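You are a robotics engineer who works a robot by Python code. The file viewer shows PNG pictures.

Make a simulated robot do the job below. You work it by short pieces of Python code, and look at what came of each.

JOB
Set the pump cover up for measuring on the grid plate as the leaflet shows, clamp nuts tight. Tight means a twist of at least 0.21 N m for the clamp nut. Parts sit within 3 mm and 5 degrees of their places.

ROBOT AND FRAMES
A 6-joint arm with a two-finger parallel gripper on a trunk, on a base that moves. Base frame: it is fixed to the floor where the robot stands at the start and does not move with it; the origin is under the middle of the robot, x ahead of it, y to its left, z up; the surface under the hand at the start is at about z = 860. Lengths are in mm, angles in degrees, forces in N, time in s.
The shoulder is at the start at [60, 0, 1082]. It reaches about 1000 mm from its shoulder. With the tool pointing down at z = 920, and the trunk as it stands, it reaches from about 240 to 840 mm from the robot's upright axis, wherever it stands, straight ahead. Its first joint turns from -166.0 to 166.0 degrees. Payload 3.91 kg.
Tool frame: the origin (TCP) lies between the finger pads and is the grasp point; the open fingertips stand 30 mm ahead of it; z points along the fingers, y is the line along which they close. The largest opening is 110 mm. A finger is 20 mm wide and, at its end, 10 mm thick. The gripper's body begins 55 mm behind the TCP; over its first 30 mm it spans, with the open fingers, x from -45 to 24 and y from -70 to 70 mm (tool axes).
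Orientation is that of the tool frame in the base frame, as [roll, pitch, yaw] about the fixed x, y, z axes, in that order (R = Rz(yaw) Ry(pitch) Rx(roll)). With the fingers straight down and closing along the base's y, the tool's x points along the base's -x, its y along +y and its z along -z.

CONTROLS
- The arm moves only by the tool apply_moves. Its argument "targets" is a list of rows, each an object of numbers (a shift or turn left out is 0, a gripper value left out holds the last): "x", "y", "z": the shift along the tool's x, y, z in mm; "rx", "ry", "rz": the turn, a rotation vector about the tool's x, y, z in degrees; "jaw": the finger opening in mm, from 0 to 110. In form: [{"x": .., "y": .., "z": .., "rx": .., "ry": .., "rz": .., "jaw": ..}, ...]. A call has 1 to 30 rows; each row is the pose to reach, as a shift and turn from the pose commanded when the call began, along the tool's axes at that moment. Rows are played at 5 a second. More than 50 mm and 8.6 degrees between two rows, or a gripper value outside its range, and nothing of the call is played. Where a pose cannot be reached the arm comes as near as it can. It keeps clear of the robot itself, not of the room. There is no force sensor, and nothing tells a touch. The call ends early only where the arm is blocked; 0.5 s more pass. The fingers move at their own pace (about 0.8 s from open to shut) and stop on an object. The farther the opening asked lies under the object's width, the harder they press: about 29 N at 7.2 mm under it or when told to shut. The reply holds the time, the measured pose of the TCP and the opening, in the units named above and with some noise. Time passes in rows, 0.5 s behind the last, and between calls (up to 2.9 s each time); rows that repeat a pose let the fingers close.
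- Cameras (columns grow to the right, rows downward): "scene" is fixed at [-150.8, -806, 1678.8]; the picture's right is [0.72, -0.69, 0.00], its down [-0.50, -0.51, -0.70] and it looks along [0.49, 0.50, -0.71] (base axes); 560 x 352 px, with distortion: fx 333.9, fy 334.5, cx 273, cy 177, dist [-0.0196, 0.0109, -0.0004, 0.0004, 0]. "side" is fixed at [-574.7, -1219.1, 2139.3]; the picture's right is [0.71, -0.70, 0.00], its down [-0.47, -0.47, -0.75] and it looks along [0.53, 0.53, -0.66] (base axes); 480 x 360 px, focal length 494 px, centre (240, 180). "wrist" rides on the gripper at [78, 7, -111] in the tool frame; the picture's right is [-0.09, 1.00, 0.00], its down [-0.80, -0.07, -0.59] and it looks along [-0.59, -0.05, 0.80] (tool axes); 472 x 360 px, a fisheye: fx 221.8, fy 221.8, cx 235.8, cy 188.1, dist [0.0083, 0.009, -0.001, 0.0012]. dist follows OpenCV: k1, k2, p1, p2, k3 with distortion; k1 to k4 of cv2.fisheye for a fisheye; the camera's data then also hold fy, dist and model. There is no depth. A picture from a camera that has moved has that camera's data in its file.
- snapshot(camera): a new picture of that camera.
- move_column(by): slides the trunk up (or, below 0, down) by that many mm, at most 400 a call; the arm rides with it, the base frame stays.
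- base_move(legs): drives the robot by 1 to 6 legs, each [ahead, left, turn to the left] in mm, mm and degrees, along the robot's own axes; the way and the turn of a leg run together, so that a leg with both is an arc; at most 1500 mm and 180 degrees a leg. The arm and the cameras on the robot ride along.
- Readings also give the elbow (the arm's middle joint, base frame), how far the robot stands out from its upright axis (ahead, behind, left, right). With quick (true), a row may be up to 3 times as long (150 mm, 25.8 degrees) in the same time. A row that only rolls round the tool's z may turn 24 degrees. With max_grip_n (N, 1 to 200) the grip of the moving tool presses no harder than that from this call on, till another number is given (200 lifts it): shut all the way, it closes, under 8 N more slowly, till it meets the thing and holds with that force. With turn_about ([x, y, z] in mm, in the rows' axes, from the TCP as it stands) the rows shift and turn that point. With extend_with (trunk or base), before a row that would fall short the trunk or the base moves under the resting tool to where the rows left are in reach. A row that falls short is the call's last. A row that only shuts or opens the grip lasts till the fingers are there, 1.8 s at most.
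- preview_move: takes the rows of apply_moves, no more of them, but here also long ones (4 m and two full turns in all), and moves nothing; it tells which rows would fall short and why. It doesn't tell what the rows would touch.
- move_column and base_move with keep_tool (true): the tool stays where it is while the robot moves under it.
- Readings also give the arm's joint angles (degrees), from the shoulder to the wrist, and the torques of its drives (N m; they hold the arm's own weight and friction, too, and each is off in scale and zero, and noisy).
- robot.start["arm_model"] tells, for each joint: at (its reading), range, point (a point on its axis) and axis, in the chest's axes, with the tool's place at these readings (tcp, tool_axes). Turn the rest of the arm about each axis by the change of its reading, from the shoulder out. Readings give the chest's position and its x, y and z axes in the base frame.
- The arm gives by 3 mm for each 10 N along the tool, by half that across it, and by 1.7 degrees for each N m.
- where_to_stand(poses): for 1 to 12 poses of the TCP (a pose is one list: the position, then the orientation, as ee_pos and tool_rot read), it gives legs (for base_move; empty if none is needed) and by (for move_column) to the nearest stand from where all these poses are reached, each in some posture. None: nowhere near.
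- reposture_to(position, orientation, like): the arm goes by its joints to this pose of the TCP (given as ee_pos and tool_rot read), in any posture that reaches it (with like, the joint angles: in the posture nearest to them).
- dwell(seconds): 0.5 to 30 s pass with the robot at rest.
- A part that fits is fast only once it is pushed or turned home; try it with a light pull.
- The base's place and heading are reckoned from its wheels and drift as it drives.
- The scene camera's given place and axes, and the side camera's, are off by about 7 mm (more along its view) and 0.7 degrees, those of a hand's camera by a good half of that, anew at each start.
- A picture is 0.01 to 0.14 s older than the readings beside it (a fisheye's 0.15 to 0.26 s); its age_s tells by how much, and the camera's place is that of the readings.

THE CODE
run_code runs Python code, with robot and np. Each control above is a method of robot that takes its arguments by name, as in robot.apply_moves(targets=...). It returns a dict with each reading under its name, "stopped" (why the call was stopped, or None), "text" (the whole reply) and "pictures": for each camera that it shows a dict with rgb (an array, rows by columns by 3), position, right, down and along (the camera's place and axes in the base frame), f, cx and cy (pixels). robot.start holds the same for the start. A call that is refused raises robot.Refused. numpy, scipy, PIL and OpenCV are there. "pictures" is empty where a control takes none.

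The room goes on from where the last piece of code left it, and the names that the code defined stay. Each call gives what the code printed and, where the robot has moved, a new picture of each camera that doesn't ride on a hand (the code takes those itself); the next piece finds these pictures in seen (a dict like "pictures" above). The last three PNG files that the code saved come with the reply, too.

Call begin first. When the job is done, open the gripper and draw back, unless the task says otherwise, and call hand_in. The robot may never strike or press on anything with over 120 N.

Request:
begin()

```text
The code runs in /workdir/runs/start0.
clock: 0.0
ee_pos: [353.4, 146.9, 1234.6]
tool_rot: [180.0, 0.0, 180.0]
opening: 110.5
joint angles: [-37.9, 2.1, 0.0, 91.7, 0.0, 86.2, 37.9]
joint torques: [0.09, -7.29, -0.22, -9.1, -1.0, 0.02, 0.02]
elbow: [33.6, -22.2, 1513.8]
trunk travel left (down, up): [-497.0, 43.0]
robot x, y, heading: [-1.7, 3.6, -0.1]
stands out: [404.0, 280.0, 280.0, 280.0]
chest position: [1.0, 0.0, 1081.4]
chest axes: [[1.0, 0.0, 0.0], [0.0, 1.0, -0.0003], [0.0, 0.0003, 1.0]]
at 0 s; pictures: scene, side
```

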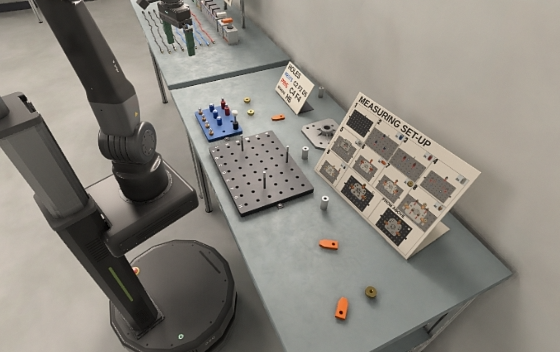

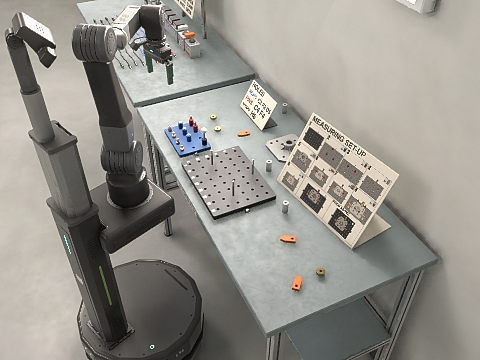

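```python
import numpy as np, cv2
from PIL import Image
print(robot.start.keys())
print(robot.start['arm_model'])
def save(p,name,s=3):
    im=Image.fromarray(p['rgb']); im=im.resize((im.width*s,im.height*s),Image.LANCZOS); im.save(name)
for c in ['scene','side','wrist']:
    r=robot.snapshot(camera=c)
    p=r['pictures'][c]
    print({k:v for k,v in p.items() if k!='rgb'})
    save(p,c+'.png')
print(r['text'])
```

```text
dict_keys(['stopped', 'text', 'clock', 'ee_pos', 'tool_rot', 'opening', 'joint angles', 'joint torques', 'elbow', 'trunk travel left (down, up)', 'robot x, y, heading', 'stands out', 'chest position', 'chest axes', 'pictures', 'arm_model'])
{'at': [-37.91, 2.14, 0.0, 91.7, 0.0, 86.16, 37.91], 'range': [[-164.0, 164.0], [-84.0, 118.0], [0.0, 0.0], [2.0, 152.0], [-164.0, 164.0], [-115.0, 115.0], [-172.0, 172.0]], 'point': [[60.0, -0.3, -179.9], [60.0, -0.3, 0.1], [63.7, 2.6, 129.0], [33.2, -21.3, 431.7], [121.2, 47.3, 374.1], [353.9, 146.0, 357.8], [353.9, 146.0, 287.8]], 'axis': [[0.0, 0.0003, -1.0], [-0.6144, 0.789, 0.0002], [0.0, 0.0, 0.0], [-0.6144, 0.789, 0.0002], [0.7872, 0.613, -0.0666], [-0.6144, 0.789, 0.0002], [0.0001, 0.0003, -1.0]], 'slides': [False, False, False, False, False, False, False], 'tcp': [353.9, 146.0, 152.8], 'tool_axes': [[-1.0, 0.0, -0.0001], [0.0, 1.0, 0.0003], [0.0001, 0.0003, -1.0]]}
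{'position': array([-150.8, -806. , 1678.8]), 'right': array([ 0.7198, -0.6942,  0.    ]), 'down': array([-0.4957, -0.514 , -0.7   ]), 'along': array([ 0.486 ,  0.5039, -0.7141]), 'f': 333.9, 'cx': 273.0, 'cy': 177.0, 'fy': 334.5, 'dist': array([-0.0196,  0.0109, -0.0004,  0.0004,  0.    ]), 'model': 'radial', 'age_s': 0.015}
{'position': array([ -574.7, -1219.1,  2139.3]), 'right': array([ 0.7101, -0.7041,  0.    ]), 'down': array([-0.4654, -0.4693, -0.7505]), 'along': array([ 0.5284,  0.5329, -0.6609]), 'f': 494.5, 'cx': 240.0, 'cy': 180.0, 'age_s': 0.016}
{'position': array([ 276.3,  153.3, 1346.7]), 'right': array([ 0.0881,  0.9961, -0.0011]), 'down': array([ 0.8007, -0.0702,  0.5949]), 'along': array([ 0.5925, -0.0533, -0.8038]), 'f': 221.8, 'cx': 235.8, 'cy': 188.1, 'fy': 221.8, 'dist': array([ 0.0083,  0.009 , -0.001 ,  0.0012]), 'model': 'fisheye', 'age_s': 0.195}
taken
at 0 s; pictures: scene.png, side.png, wrist.png
```

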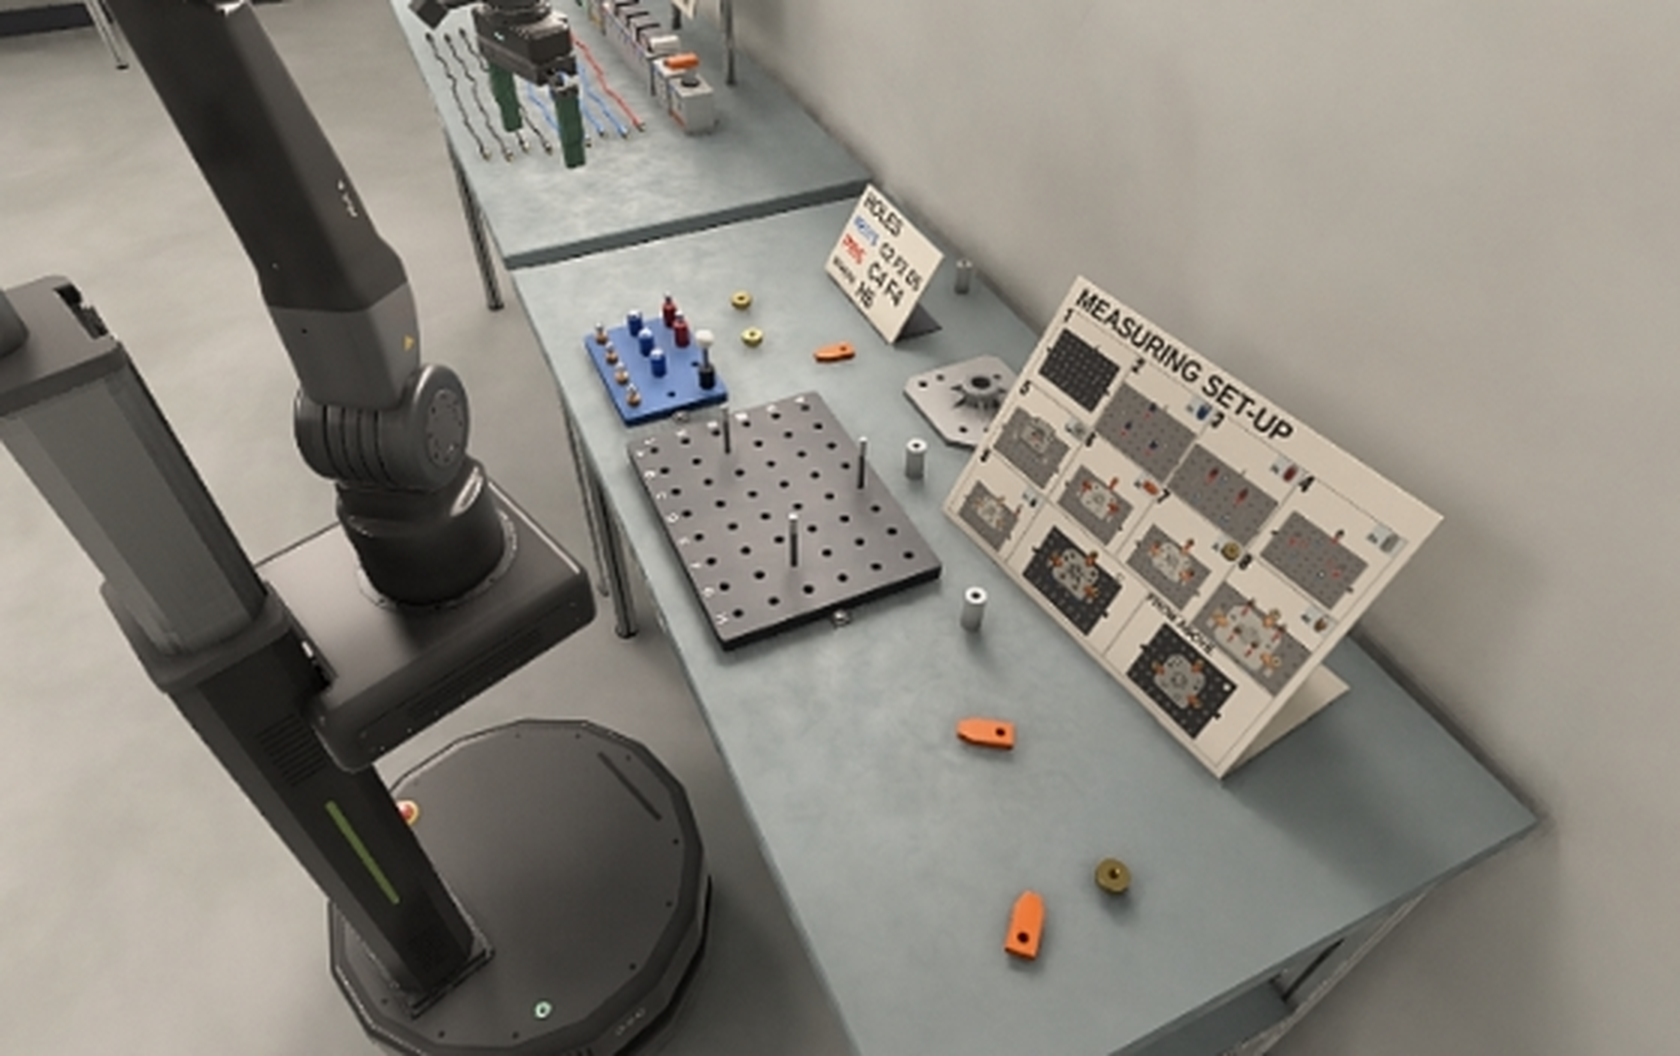

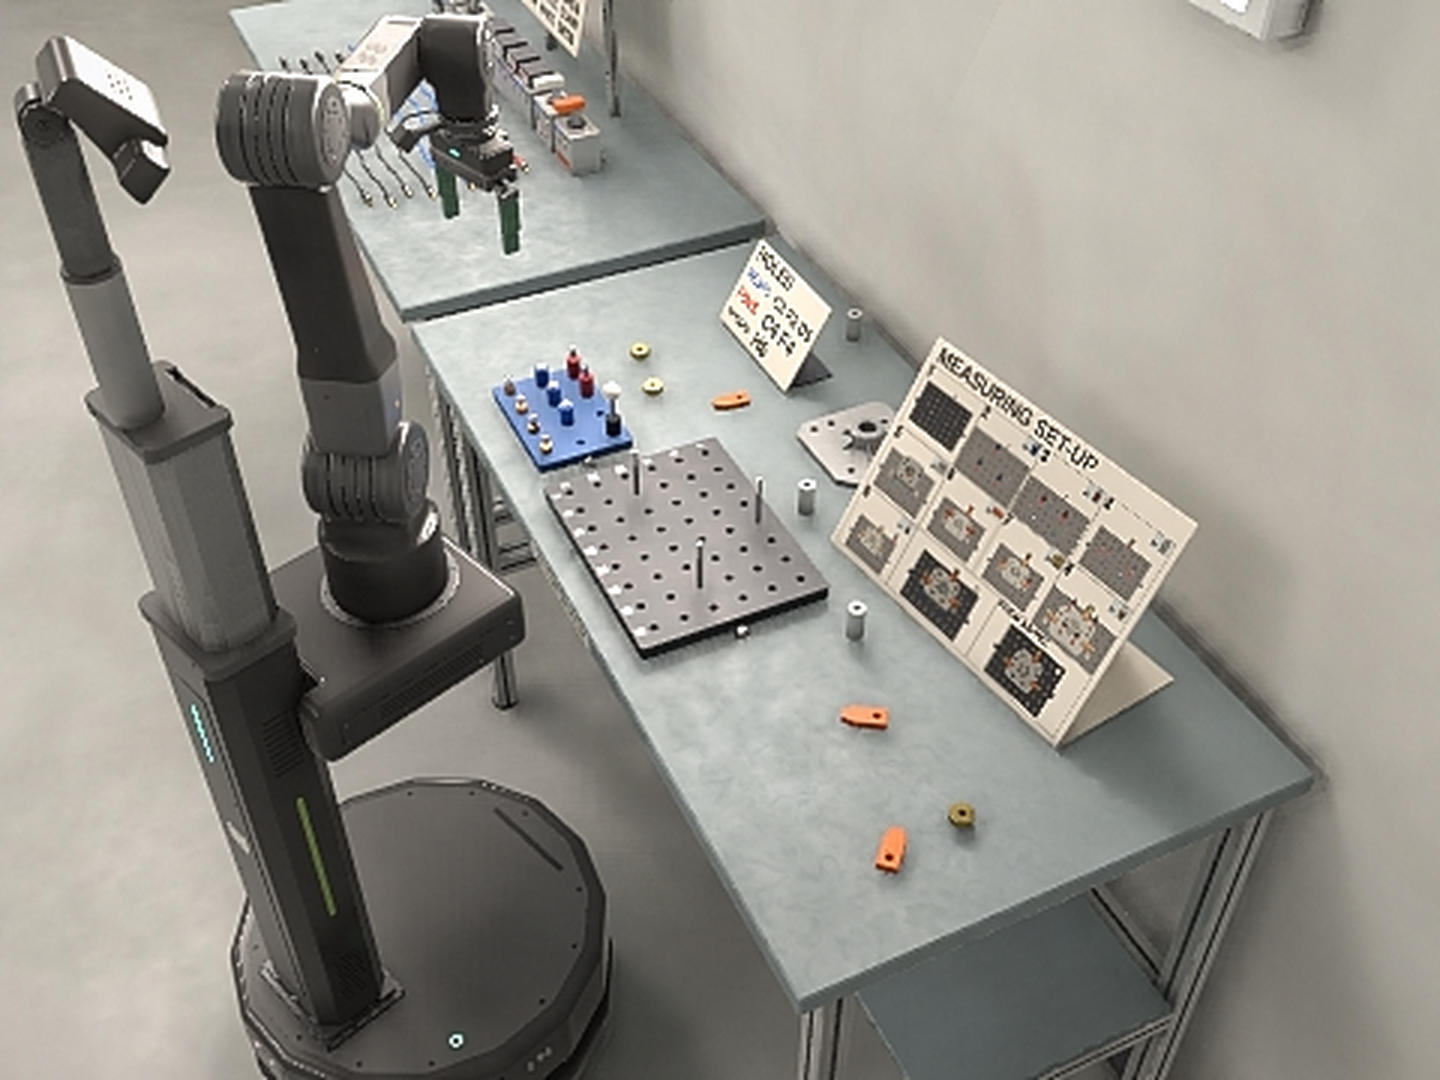

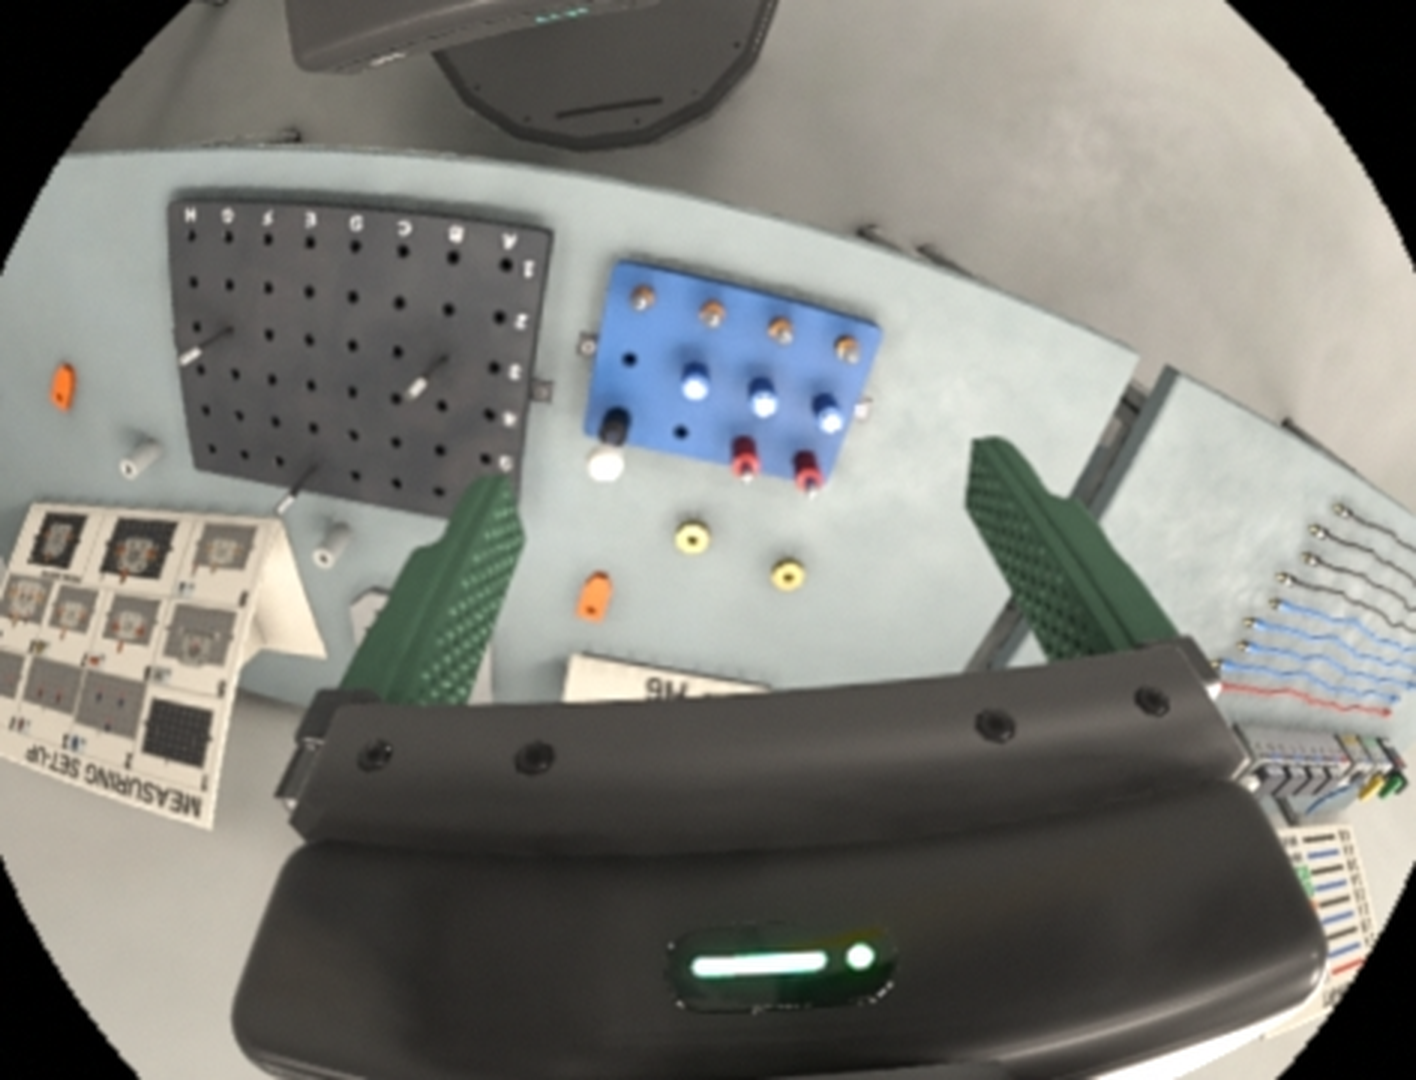

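```python
from scipy.spatial.transform import Rotation as Rot
import time
def Rm(rpy): return Rot.from_euler('xyz',rpy,degrees=True).as_matrix()
def camR(p): return np.array([p['right'],p['down'],p['along']],float)
def Kmat(p): return np.array([[p['f'],0,p['cx']],[0,p.get('fy',p['f']),p['cy']],[0,0,1]],float)
def proj(p,P):
    P=np.atleast_2d(np.array(P,float)); C=(P-p['position'])@camR(p).T
    if p.get('model')=='fisheye':
        r=np.hypot(C[:,0],C[:,1]); th=np.arctan2(r,C[:,2]); k=p['dist']
        td=th*(1+k[0]*th**2+k[1]*th**4+k[2]*th**6+k[3]*th**8); s=td/np.maximum(r,1e-9)
        return np.c_[p['f']*C[:,0]*s+p['cx'],p['fy']*C[:,1]*s+p['cy']]
    d=np.array(p.get('dist',np.zeros(5)),float)
    return cv2.projectPoints(C,np.zeros(3),np.zeros(3),Kmat(p),d)[0][:,0]
def ray(p,uv):
    uv=np.atleast_2d(np.array(uv,float))
    if p.get('model')=='fisheye':
        x=(uv[:,0]-p['cx'])/p['f']; y=(uv[:,1]-p['cy'])/p['fy']; td=np.hypot(x,y); th=td.copy(); k=p['dist']
        for i in range(20): th=td/(1+k[0]*th**2+k[1]*th**4+k[2]*th**6+k[3]*th**8)
        s=np.sin(th)/np.maximum(td,1e-9); C=np.c_[x*s,y*s,np.cos(th)]
    else:
        n=cv2.undistortPoints(uv[:,None],Kmat(p),np.array(p.get('dist',np.zeros(5)),float))[:,0]
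        C=np.c_[n,np.ones(len(n))]; C/=np.linalg.norm(C,axis=1)[:,None]
    return C@camR(p)
def onz(p,uv,z):
    d=ray(p,uv); t=(z-p['position'][2])/d[:,2]; return p['position']+d*t[:,None]
def tri(obs):
    A=np.zeros((3,3));b=np.zeros(3)
    for p,uv in obs:
        d=ray(p,uv)[0]; M=np.eye(3)-np.outer(d,d); A+=M; b+=M@p['position']
    X=np.linalg.solve(A,b); return X,[np.round(proj(p,X)[0]-uv,1) for p,uv in obs]
np.set_printoptions(precision=2,suppress=True)
S0={c:robot.snapshot(camera=c)['pictures'][c] for c in ['scene','side','wrist']}
u=lambda a:(np.array(a,float)+.5)/3-.5
pts={'A1':((650,450),(567,492),(506,264)),'H1':((738,613),(651,630),(191,237)),'H6':((908,555),(802,578),None),
'nut1':((741,299),(640,350),(788,576)),'nut2':((752,336),(653,385),(692,538)),'nut3':((1113,876),(961,813),None),
'cl1':((835,352),(731,401),(595,596)),'cl2':((986,733),(865,716),(63,386)),'cl3':((1025,926),(891,849),None),
'sl1':((916,443),(807,484),(324,556)),'sl2':((975,595),(856,606),(130,466)),'sl3':((963,263),(854,313),None),
'leafTL':((1080,277),(940,338),(213,828)),'leafTR':((1443,517),(1198,524),None),'leafBL':((943,510),(832,541),(280,516)),'leafBR':((1222,776),(1058,744),(33,504)),
'cardTL':((868,184),(762,240),None),'cardTR':((942,257),(831,311),None),'cardBL':((825,270),(720,320),None),'cardBR':((892,343),(787,390),(568,655)),
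'ball':((705,338),(612,389),(605,464)),'cover':((982,383),(872,428),None)}
for k,v in pts.items():
    obs=[(S0[c],u(q)) for c,q in zip(['scene','side','wrist'],v) if q is not None]
    print(k,tri(obs)[0], 'z860',onz(S0['scene'],u(v[0]),865)[0])
```

```text
A1 [345.25   3.45 883.12] z860 [350.05  16.44 865.  ]
H1 [ 254.47 -264.03  880.4 ] z860 [ 257.9  -257.66  865.  ]
H6 [ 365.34 -397.16  983.98] z860 [ 448.7  -325.48  865.  ]
nut1 [649.9  192.18 871.81] z860 [652.58 194.87 865.  ]
nut2 [599.67 109.67 873.28] z860 [601.93 112.45 865.  ]
nut3 [ 271.82 -709.85  920.84] z860 [ 298.   -700.94  865.  ]
cl1 [663.53  10.4  864.16] z860 [659.18   4.   865.  ]
cl2 [ 337.99 -530.01  867.22] z860 [ 331.08 -533.98  865.  ]
cl3 [ 191.02 -685.45  914.77] z860 [ 209.59 -675.47  865.  ]
sl1 [ 564.1  -228.58  905.06] z860 [ 596.78 -203.21  865.  ]
sl2 [ 434.94 -428.05  904.41] z860 [ 457.11 -415.08  865.  ]
sl3 [1046.56   99.37  806.31] z860 [965.64  33.19 865.  ]
leafTL [ 691.05 -325.7  1121.14] z860 [1063.06 -116.22  865.  ]
leafTR [ 587.44 -743.8  1136.13] z860 [ 940.22 -716.35  865.  ]
leafBL [ 539.05 -297.97  862.32] z860 [ 530.82 -305.3   865.  ]
leafBR [ 459.94 -710.49  866.79] z860 [ 451.37 -715.1   865.  ]
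cardTL [989.55 262.75 902.28] z860 [1046.33  315.85  865.  ]
cardTR [952.27  69.66 867.02] z860 [955.66  67.44 865.  ]
cardBL [1052.93  426.57  644.5 ] z860 [797.77 166.55 865.  ]
cardBR [735.47 -32.06 867.31] z860 [731.44 -36.03 865.  ]
ball [483.45  63.1  948.48] z860 [551.22 154.71 865.  ]
cover [ 810.46 -138.75  817.99] z860 [ 751.05 -181.85  865.  ]
at 0 s; pictures: none, as the robot has not moved
```

```python
class St: pass
G=St()
G.p=np.array(robot.start['ee_pos'],float); G.R=Rm(robot.start['tool_rot']); G.jaw=110.; G.last=robot.start
def Rdown(yaw=0,pitch=0,roll=0):
    # yaw about base z from the start orientation; pitch>0 tips fingers toward the local ahead direction
    return Rot.from_euler('z',yaw,degrees=True).as_matrix()@Rot.from_euler('y',-pitch,degrees=True).as_matrix()@Rot.from_euler('x',roll,degrees=True).as_matrix()@np.diag([-1.,1,-1])
def rowof(p,R,jaw=None):
    d=G.R.T@(np.array(p,float)-G.p); rv=Rot.from_matrix(G.R.T@R).as_rotvec(degrees=True)
    r=dict(x=d[0],y=d[1],z=d[2],rx=rv[0],ry=rv[1],rz=rv[2])
    r={k:float(v) for k,v in r.items()}
    if jaw is not None: r['jaw']=float(jaw)
    return r
def path(p0,R0,p1,R1,step=40,astep=8):
    rv=Rot.from_matrix(R0.T@R1).as_rotvec(); n=int(max(1,np.ceil(np.linalg.norm(p1-p0)/step),np.ceil(np.degrees(np.linalg.norm(rv))/astep)))
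    return [(p0+(p1-p0)*i/n,R0@Rot.from_rotvec(rv*i/n).as_matrix()) for i in range(1,n+1)]
def rep(r):
    e=np.array(r['ee_pos']); a=Rot.from_matrix(Rm(r['tool_rot'])@G.R.T).as_rotvec(degrees=True)
    print('t',r['clock'],'pos',e,'err',e-G.p,'aerr',a,'open',r['opening'],'stop',r['stopped'])
def play(poses,jaw=None,quiet=False,**kw):
    r=None
    for i in range(0,len(poses),30):
        ch=poses[i:i+30]
        r=robot.apply_moves(targets=[rowof(p,R,jaw) for p,R in ch],**kw)
        G.last=r
        if jaw is not None: G.jaw=jaw
        G.p,G.R=ch[-1][0].copy(),ch[-1][1].copy()
        if r['stopped']:
            print('STOPPED',r['text']); raise RuntimeError('stopped')
    if not quiet: rep(r)
    return r
def goto(p=None,R=None,jaw=None,step=40,astep=8,**kw):
    p=G.p if p is None else np.array(p,float); R=G.R if R is None else R
    return play(path(G.p,G.R,p,R,step,astep),jaw,**kw)
def prev(p,R):
    ps=path(G.p,G.R,np.array(p,float),R,100,20)
    print(robot.preview_move(targets=[rowof(a,b) for a,b in ps])['text'])
PIC={}
def snap(name=None,s=3,rot=True):
    r=robot.snapshot(camera='wrist'); p=r['pictures']['wrist']; p['ee']=np.array(r['ee_pos']); p['rot']=np.array(r['tool_rot']); p['cp']=G.p.copy(); p['cR']=G.R.copy(); p['open']=r['opening']; p['q']=r['joint angles']
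    if name: PIC[name]=p; save(p,name+'.png',s)
    return p
CAM=np.array([78,7,-111.])
Rv=Rdown(-12,35)
campos=np.array([570,-520,995])+260*np.array([-.85,.18,.5])
tcp=campos-Rv@CAM; print(tcp, campos)
prev(tcp,Rv)
```

```text
[ 472.32 -506.57 1078.81] [ 349.  -473.2 1125. ]
every row is in reach
at 0 s; pictures: scene, side
```

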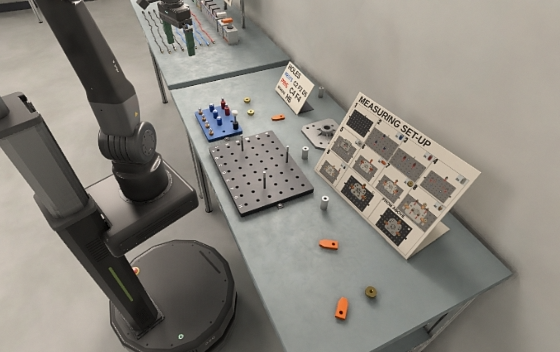

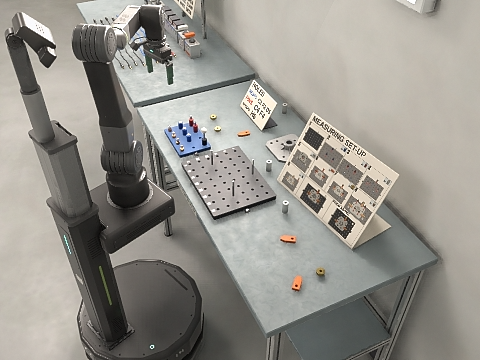

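```python
goto([400,-200,1200],Rdown(-6,18))
goto(tcp+np.array([-25,5,15]),Rv)
p=snap('L0')
def rect(p,O,ex,ey,w,h,s=3):
    # rectified view of plane: origin O, unit axes ex (right), ey (down); size in mm
    xs,ys=np.meshgrid((np.arange(int(w*s))+.5)/s,(np.arange(int(h*s))+.5)/s)
    P=np.array(O,float)+xs.reshape(-1,1)*np.array(ex,float)+ys.reshape(-1,1)*np.array(ey,float)
    uv=proj(p,P).astype(np.float32).reshape(xs.shape+(2,))
    return cv2.remap(p['rgb'],uv[...,0],uv[...,1],cv2.INTER_LANCZOS4)
print(G.last['text'])
```

```text
t 2.5 pos [ 401.3 -200.3 1199.7] err [ 1.3 -0.3 -0.3] aerr [ 0.09 -0.01  0.13] open 110.5 stop None
t 5.5 pos [ 448.3 -502.4 1093. ] err [ 0.98 -0.83 -0.81] aerr [-0.06  0.11 -0.16] open 110.5 stop None
Traceback (most recent call last):
  File "code4", line 4, in <module>
    p=snap('L0')
  File "code3", line 41, in snap
    r=robot.snapshot(camera='wrist'); p=r['pictures']['wrist']; p['ee']=np.array(r['ee_pos']); p['rot']=np.array(r['tool_rot']); p['cp']=G.p.copy(); p['cR']=G.R.copy(); p['open']=r['opening']; p['q']=r['joint angles']
                                                                                 ~^^^^^^^^^^
KeyError: 'ee_pos'
at 5 s; pictures: scene, side
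```

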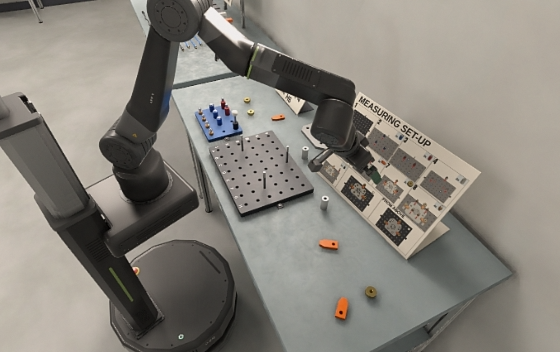

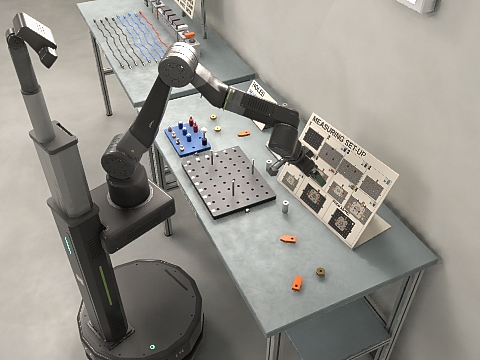

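```python
def snap(name=None,s=3,sv=True):
    r=robot.snapshot(camera='wrist'); p=r['pictures']['wrist']; L=G.last
    p['ee']=np.array(L['ee_pos']); p['rot']=np.array(L['tool_rot']); p['cp']=G.p.copy(); p['cR']=G.R.copy(); p['open']=L['opening']; p['q']=L['joint angles']
    if name:
        PIC[name]=p
        if sv: save(p,name+'.png',s)
    return p
def rect(p,O,ex,ey,w,h,s=3):
    xs,ys=np.meshgrid((np.arange(int(w*s))+.5)/s,(np.arange(int(h*s))+.5)/s)
    P=np.array(O,float)+xs.reshape(-1,1)*np.array(ex,float)+ys.reshape(-1,1)*np.array(ey,float)
    uv=proj(p,P).astype(np.float32).reshape(xs.shape+(2,))
    return cv2.remap(p['rgb'],uv[...,0],uv[...,1],cv2.INTER_LANCZOS4)
p=snap('L0')
print(G.last['text'])
```

```text
clock: 5.5
ee_pos: [448.3, -502.4, 1093.0]
tool_rot: [-179.9, 34.9, 167.9]
opening: 110.5
joint angles: [54.3, 38.3, 0.0, 69.3, 30.5, 49.1, -57.8]
joint torques: [-0.3, -21.96, -0.15, -8.73, -0.46, -0.34, 0.03]
elbow: [193.4, -183.2, 1451.2]
joints allow a turn about the tool's z of: [230.0, -110.0]
trunk travel left (down, up): [-497.0, 43.0]
robot x, y, heading: [-1.7, 3.6, -0.1]
stands out: [486.0, 280.0, 280.0, 573.0]
chest position: [0.9, -1.9, 1082.3]
chest axes: [[1.0, 0.0, -0.0006], [0.0, 1.0, 0.0015], [0.0006, -0.0015, 1.0]]
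at 5 s; pictures: L0.png
```

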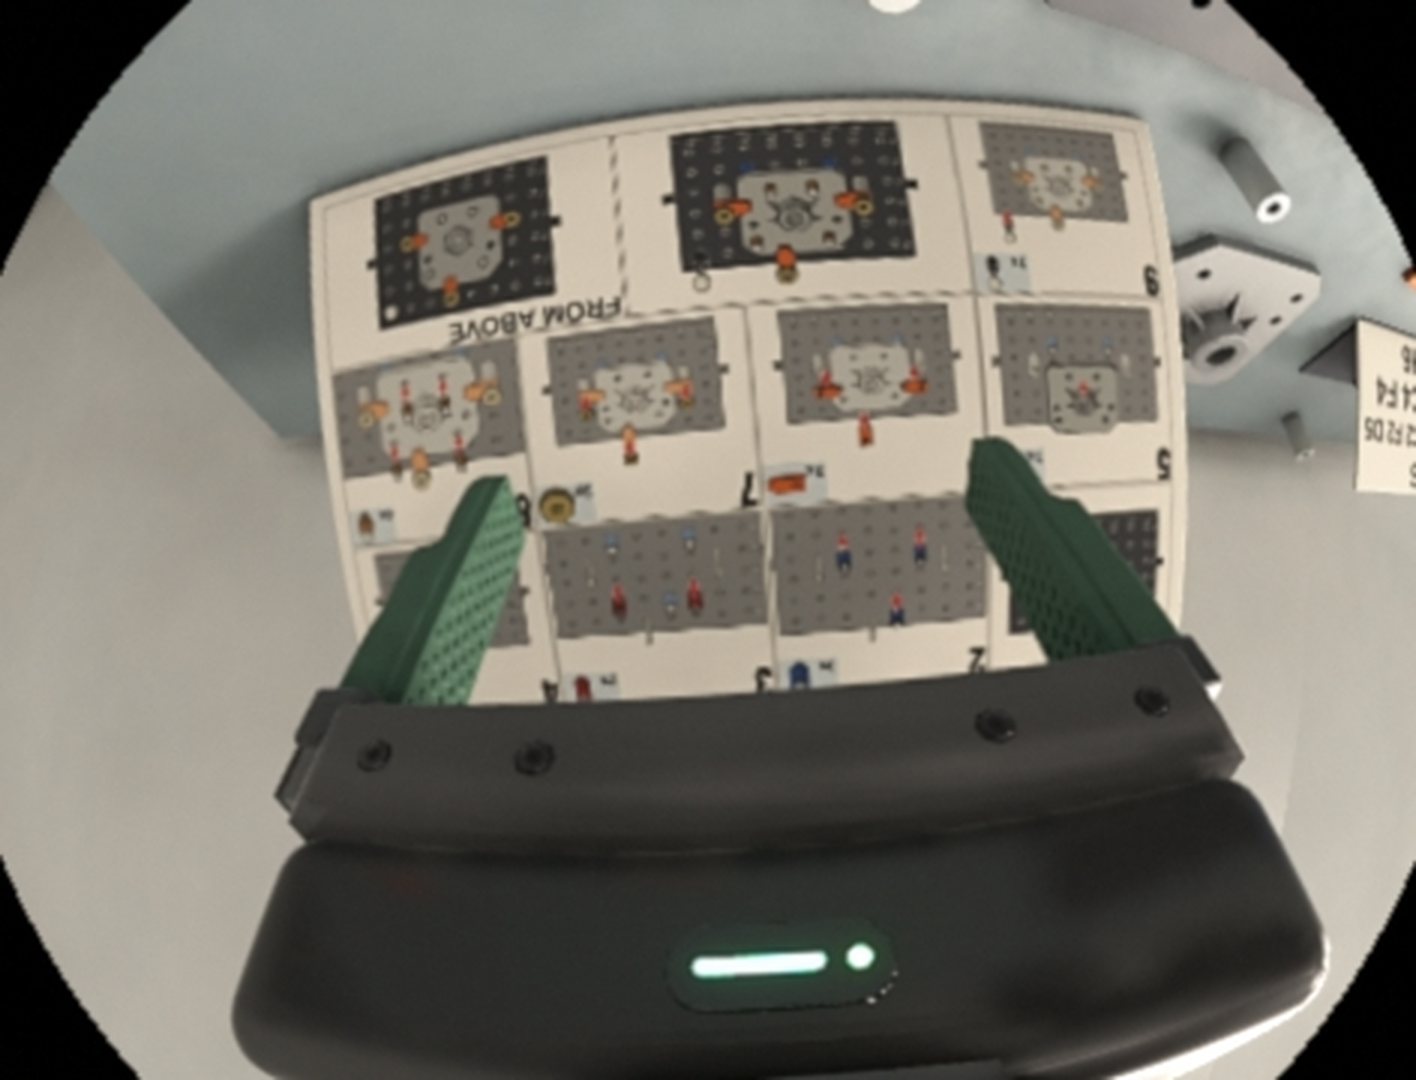

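```python
p=PIC['L0']
print(onz(p,u((1146,118)),861),onz(p,u((310,198)),861))
BL=tri([(p,u((1146,118))),(S0['scene'],u((943,510))),(S0['wrist'],u((280,516)))]);print(BL)
BR=tri([(p,u((310,198))),(S0['scene'],u((1222,776))),(S0['wrist'],u((33,504)))]);print(BR)
TL=tri([(S0['scene'],u((1080,277))),(S0['wrist'],u((213,828)))]);print(TL)
BL,BR,TL=BL[0],BR[0],TL[0]
ex=BR-BL; W=np.linalg.norm(ex); ex/=W; ey=BL-TL; ey-=ex*(ex@ey); H=np.linalg.norm(ey); ey/=H
nl=np.cross(ey,ex); print(W,H,ex,ey,nl)
LO=BL-ey*H
Image.fromarray(rect(p,LO,ex,ey,W,H,3.5)).save('r.png')
```

```text
[[ 535.48 -286.65  861.  ]] [[ 457.11 -711.93  861.  ]]
(array([ 534.77, -295.33,  862.09]), [array([-4.5,  0.1]), array([-1.5, -1.4]), array([-0. , -0.4])])
(array([ 459.11, -714.52,  860.29]), [array([-0.2,  1.1]), array([ 0.8, -1. ]), array([ 0.2, -1.3])])
(array([ 691.96, -328.05, 1118.53]), [array([ 0.5, -1.2]), array([ 0. , -1.4])])
425.97235009723664 302.53561783500277 [-0.18 -0.98 -0.  ] [-0.52  0.1  -0.85] [-0.83  0.15  0.53]
at 5 s; pictures: r.png
```

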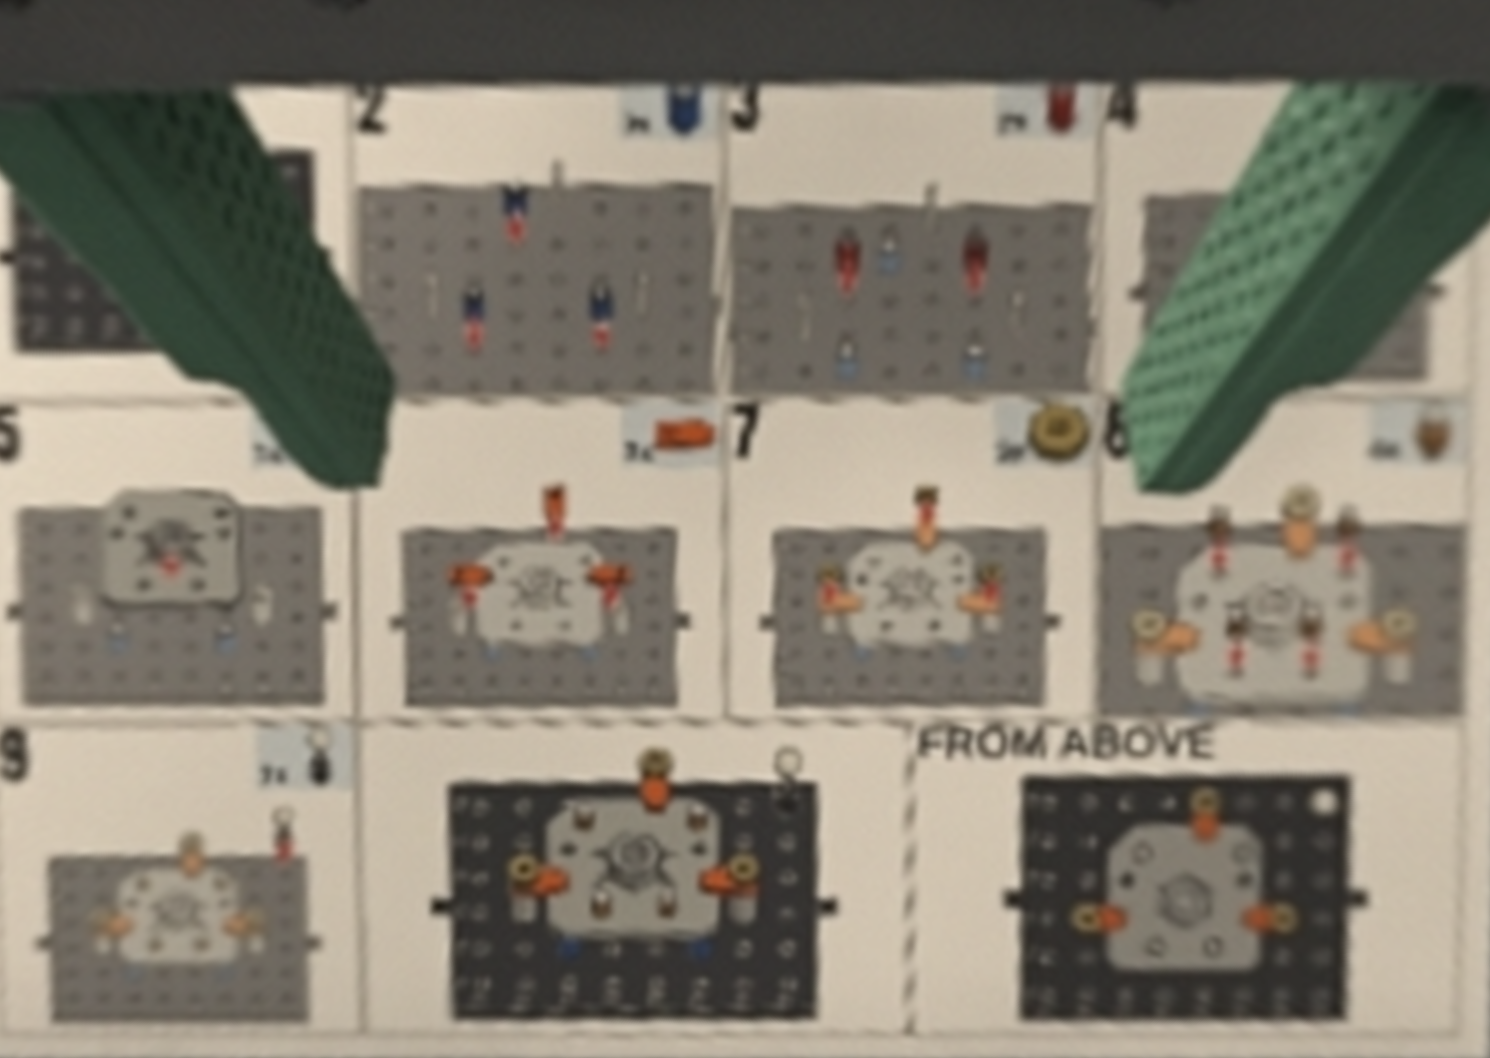

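```python
Rv=Rdown(-10.3,55)
def leafpose(a,b,Rv=Rv,clear=38):
    T=LO+ex*a+ey*b
    d=Rv@np.array([-np.sin(np.radians(14)),0,np.cos(np.radians(14))])
    # camera = T - d*s ; tip = camera - Rv@CAM + Rv@[0,0,30]
    off=(-Rv@CAM+Rv@np.array([0,0,30.]))@nl
    s=(clear-off)/(-d@nl)
    cam=T-d*s
    return cam-Rv@CAM,cam,s
for a,b in [(55,70),(370,70),(55,160),(55,250),(180,250),(340,250)]:
    print(a,b,leafpose(a,b))
prev(leafpose(55,70)[0],Rv);prev(leafpose(340,250)[0],Rv);prev(leafpose(55,250)[0],Rv)
```

```text
55 70 (array([ 607.4 , -372.24, 1125.95]), array([ 475.17, -341.09, 1125.72]), np.float64(186.26380542247904))
370 70 (array([ 551.45, -682.23, 1124.61]), array([ 419.22, -651.08, 1124.39]), np.float64(186.26380542247904))
55 160 (array([ 560.47, -363.44, 1049.66]), array([ 428.24, -332.29, 1049.43]), np.float64(186.26380542247904))
55 250 (array([ 513.54, -354.64,  973.37]), array([ 381.31, -323.5 ,  973.14]), np.float64(186.26380542247904))
180 250 (array([ 491.33, -477.65,  972.84]), array([ 359.11, -446.51,  972.61]), np.float64(186.26380542247904))
340 250 (array([ 462.91, -635.11,  972.16]), array([ 330.69, -603.96,  971.94]), np.float64(186.26380542247904))
every row is in reach
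every row is in reach
every row is in reach
at 5 s; pictures: scene, side
```

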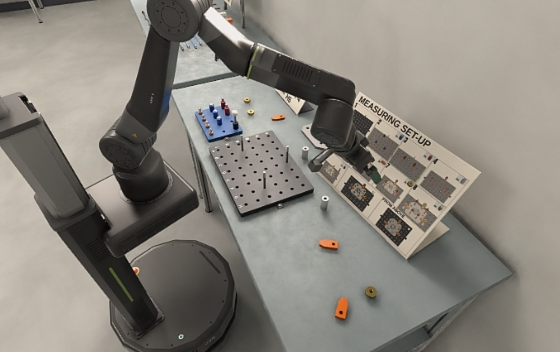

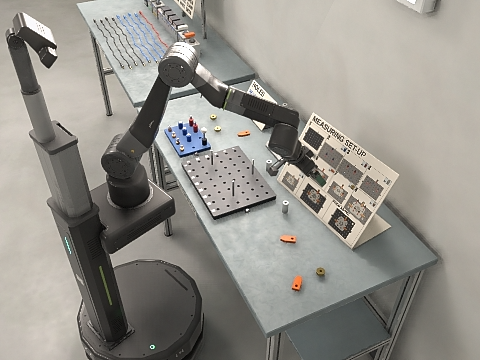

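```python
def leafshot(a,b,name,a0,b0,w=125,h=110):
    goto(leafpose(a,b)[0],Rv,quiet=True); robot.dwell(seconds=0.5)
    ps=[snap(name,sv=False) for i in range(4)]
    p=dict(ps[0]); p['rgb']=np.mean([q['rgb'] for q in ps],0).astype(np.uint8); PIC[name]=p
    return rect(p,LO+ex*a0+ey*b0,ex,ey,w,h,6)
goto(G.p+np.array([-10,0,20]),Rv)
ims=[leafshot(a,70,'P%d'%i,a-62,15) for i,a in enumerate([50,155,262,368])]
Image.fromarray(np.vstack([np.hstack(ims[:2]),np.hstack(ims[2:])])).save('r1.png')
ims=[leafshot(a,160,'P%d'%(7-i),a-62,105) for i,a in enumerate([368,262,155,50])][::-1]
Image.fromarray(np.vstack([np.hstack(ims[:2]),np.hstack(ims[2:])])).save('r2.png')
ims=[leafshot(a,230,'P%d'%(8+i),a-75,195,150,110) for i,a in enumerate([60,180,340])]
Image.fromarray(np.vstack([np.hstack(ims[:2]),np.hstack([ims[2],ims[2]*0])])).save('r3.png')
rep(G.last)
```

```text
t 7.2 pos [ 437.3 -502.1 1110.8] err [-0.02 -0.53 -3.01] aerr [-0.   0.   0.3] open 110.5 stop None
t 25.4 pos [ 473.7 -637.2  989.1] err [ 0.36 -0.14 -0.02] aerr [ 0.06 -0.01 -0.02] open 110.5 stop None
at 26 s; pictures: scene, side, r1.png, r2.png, r3.png
```

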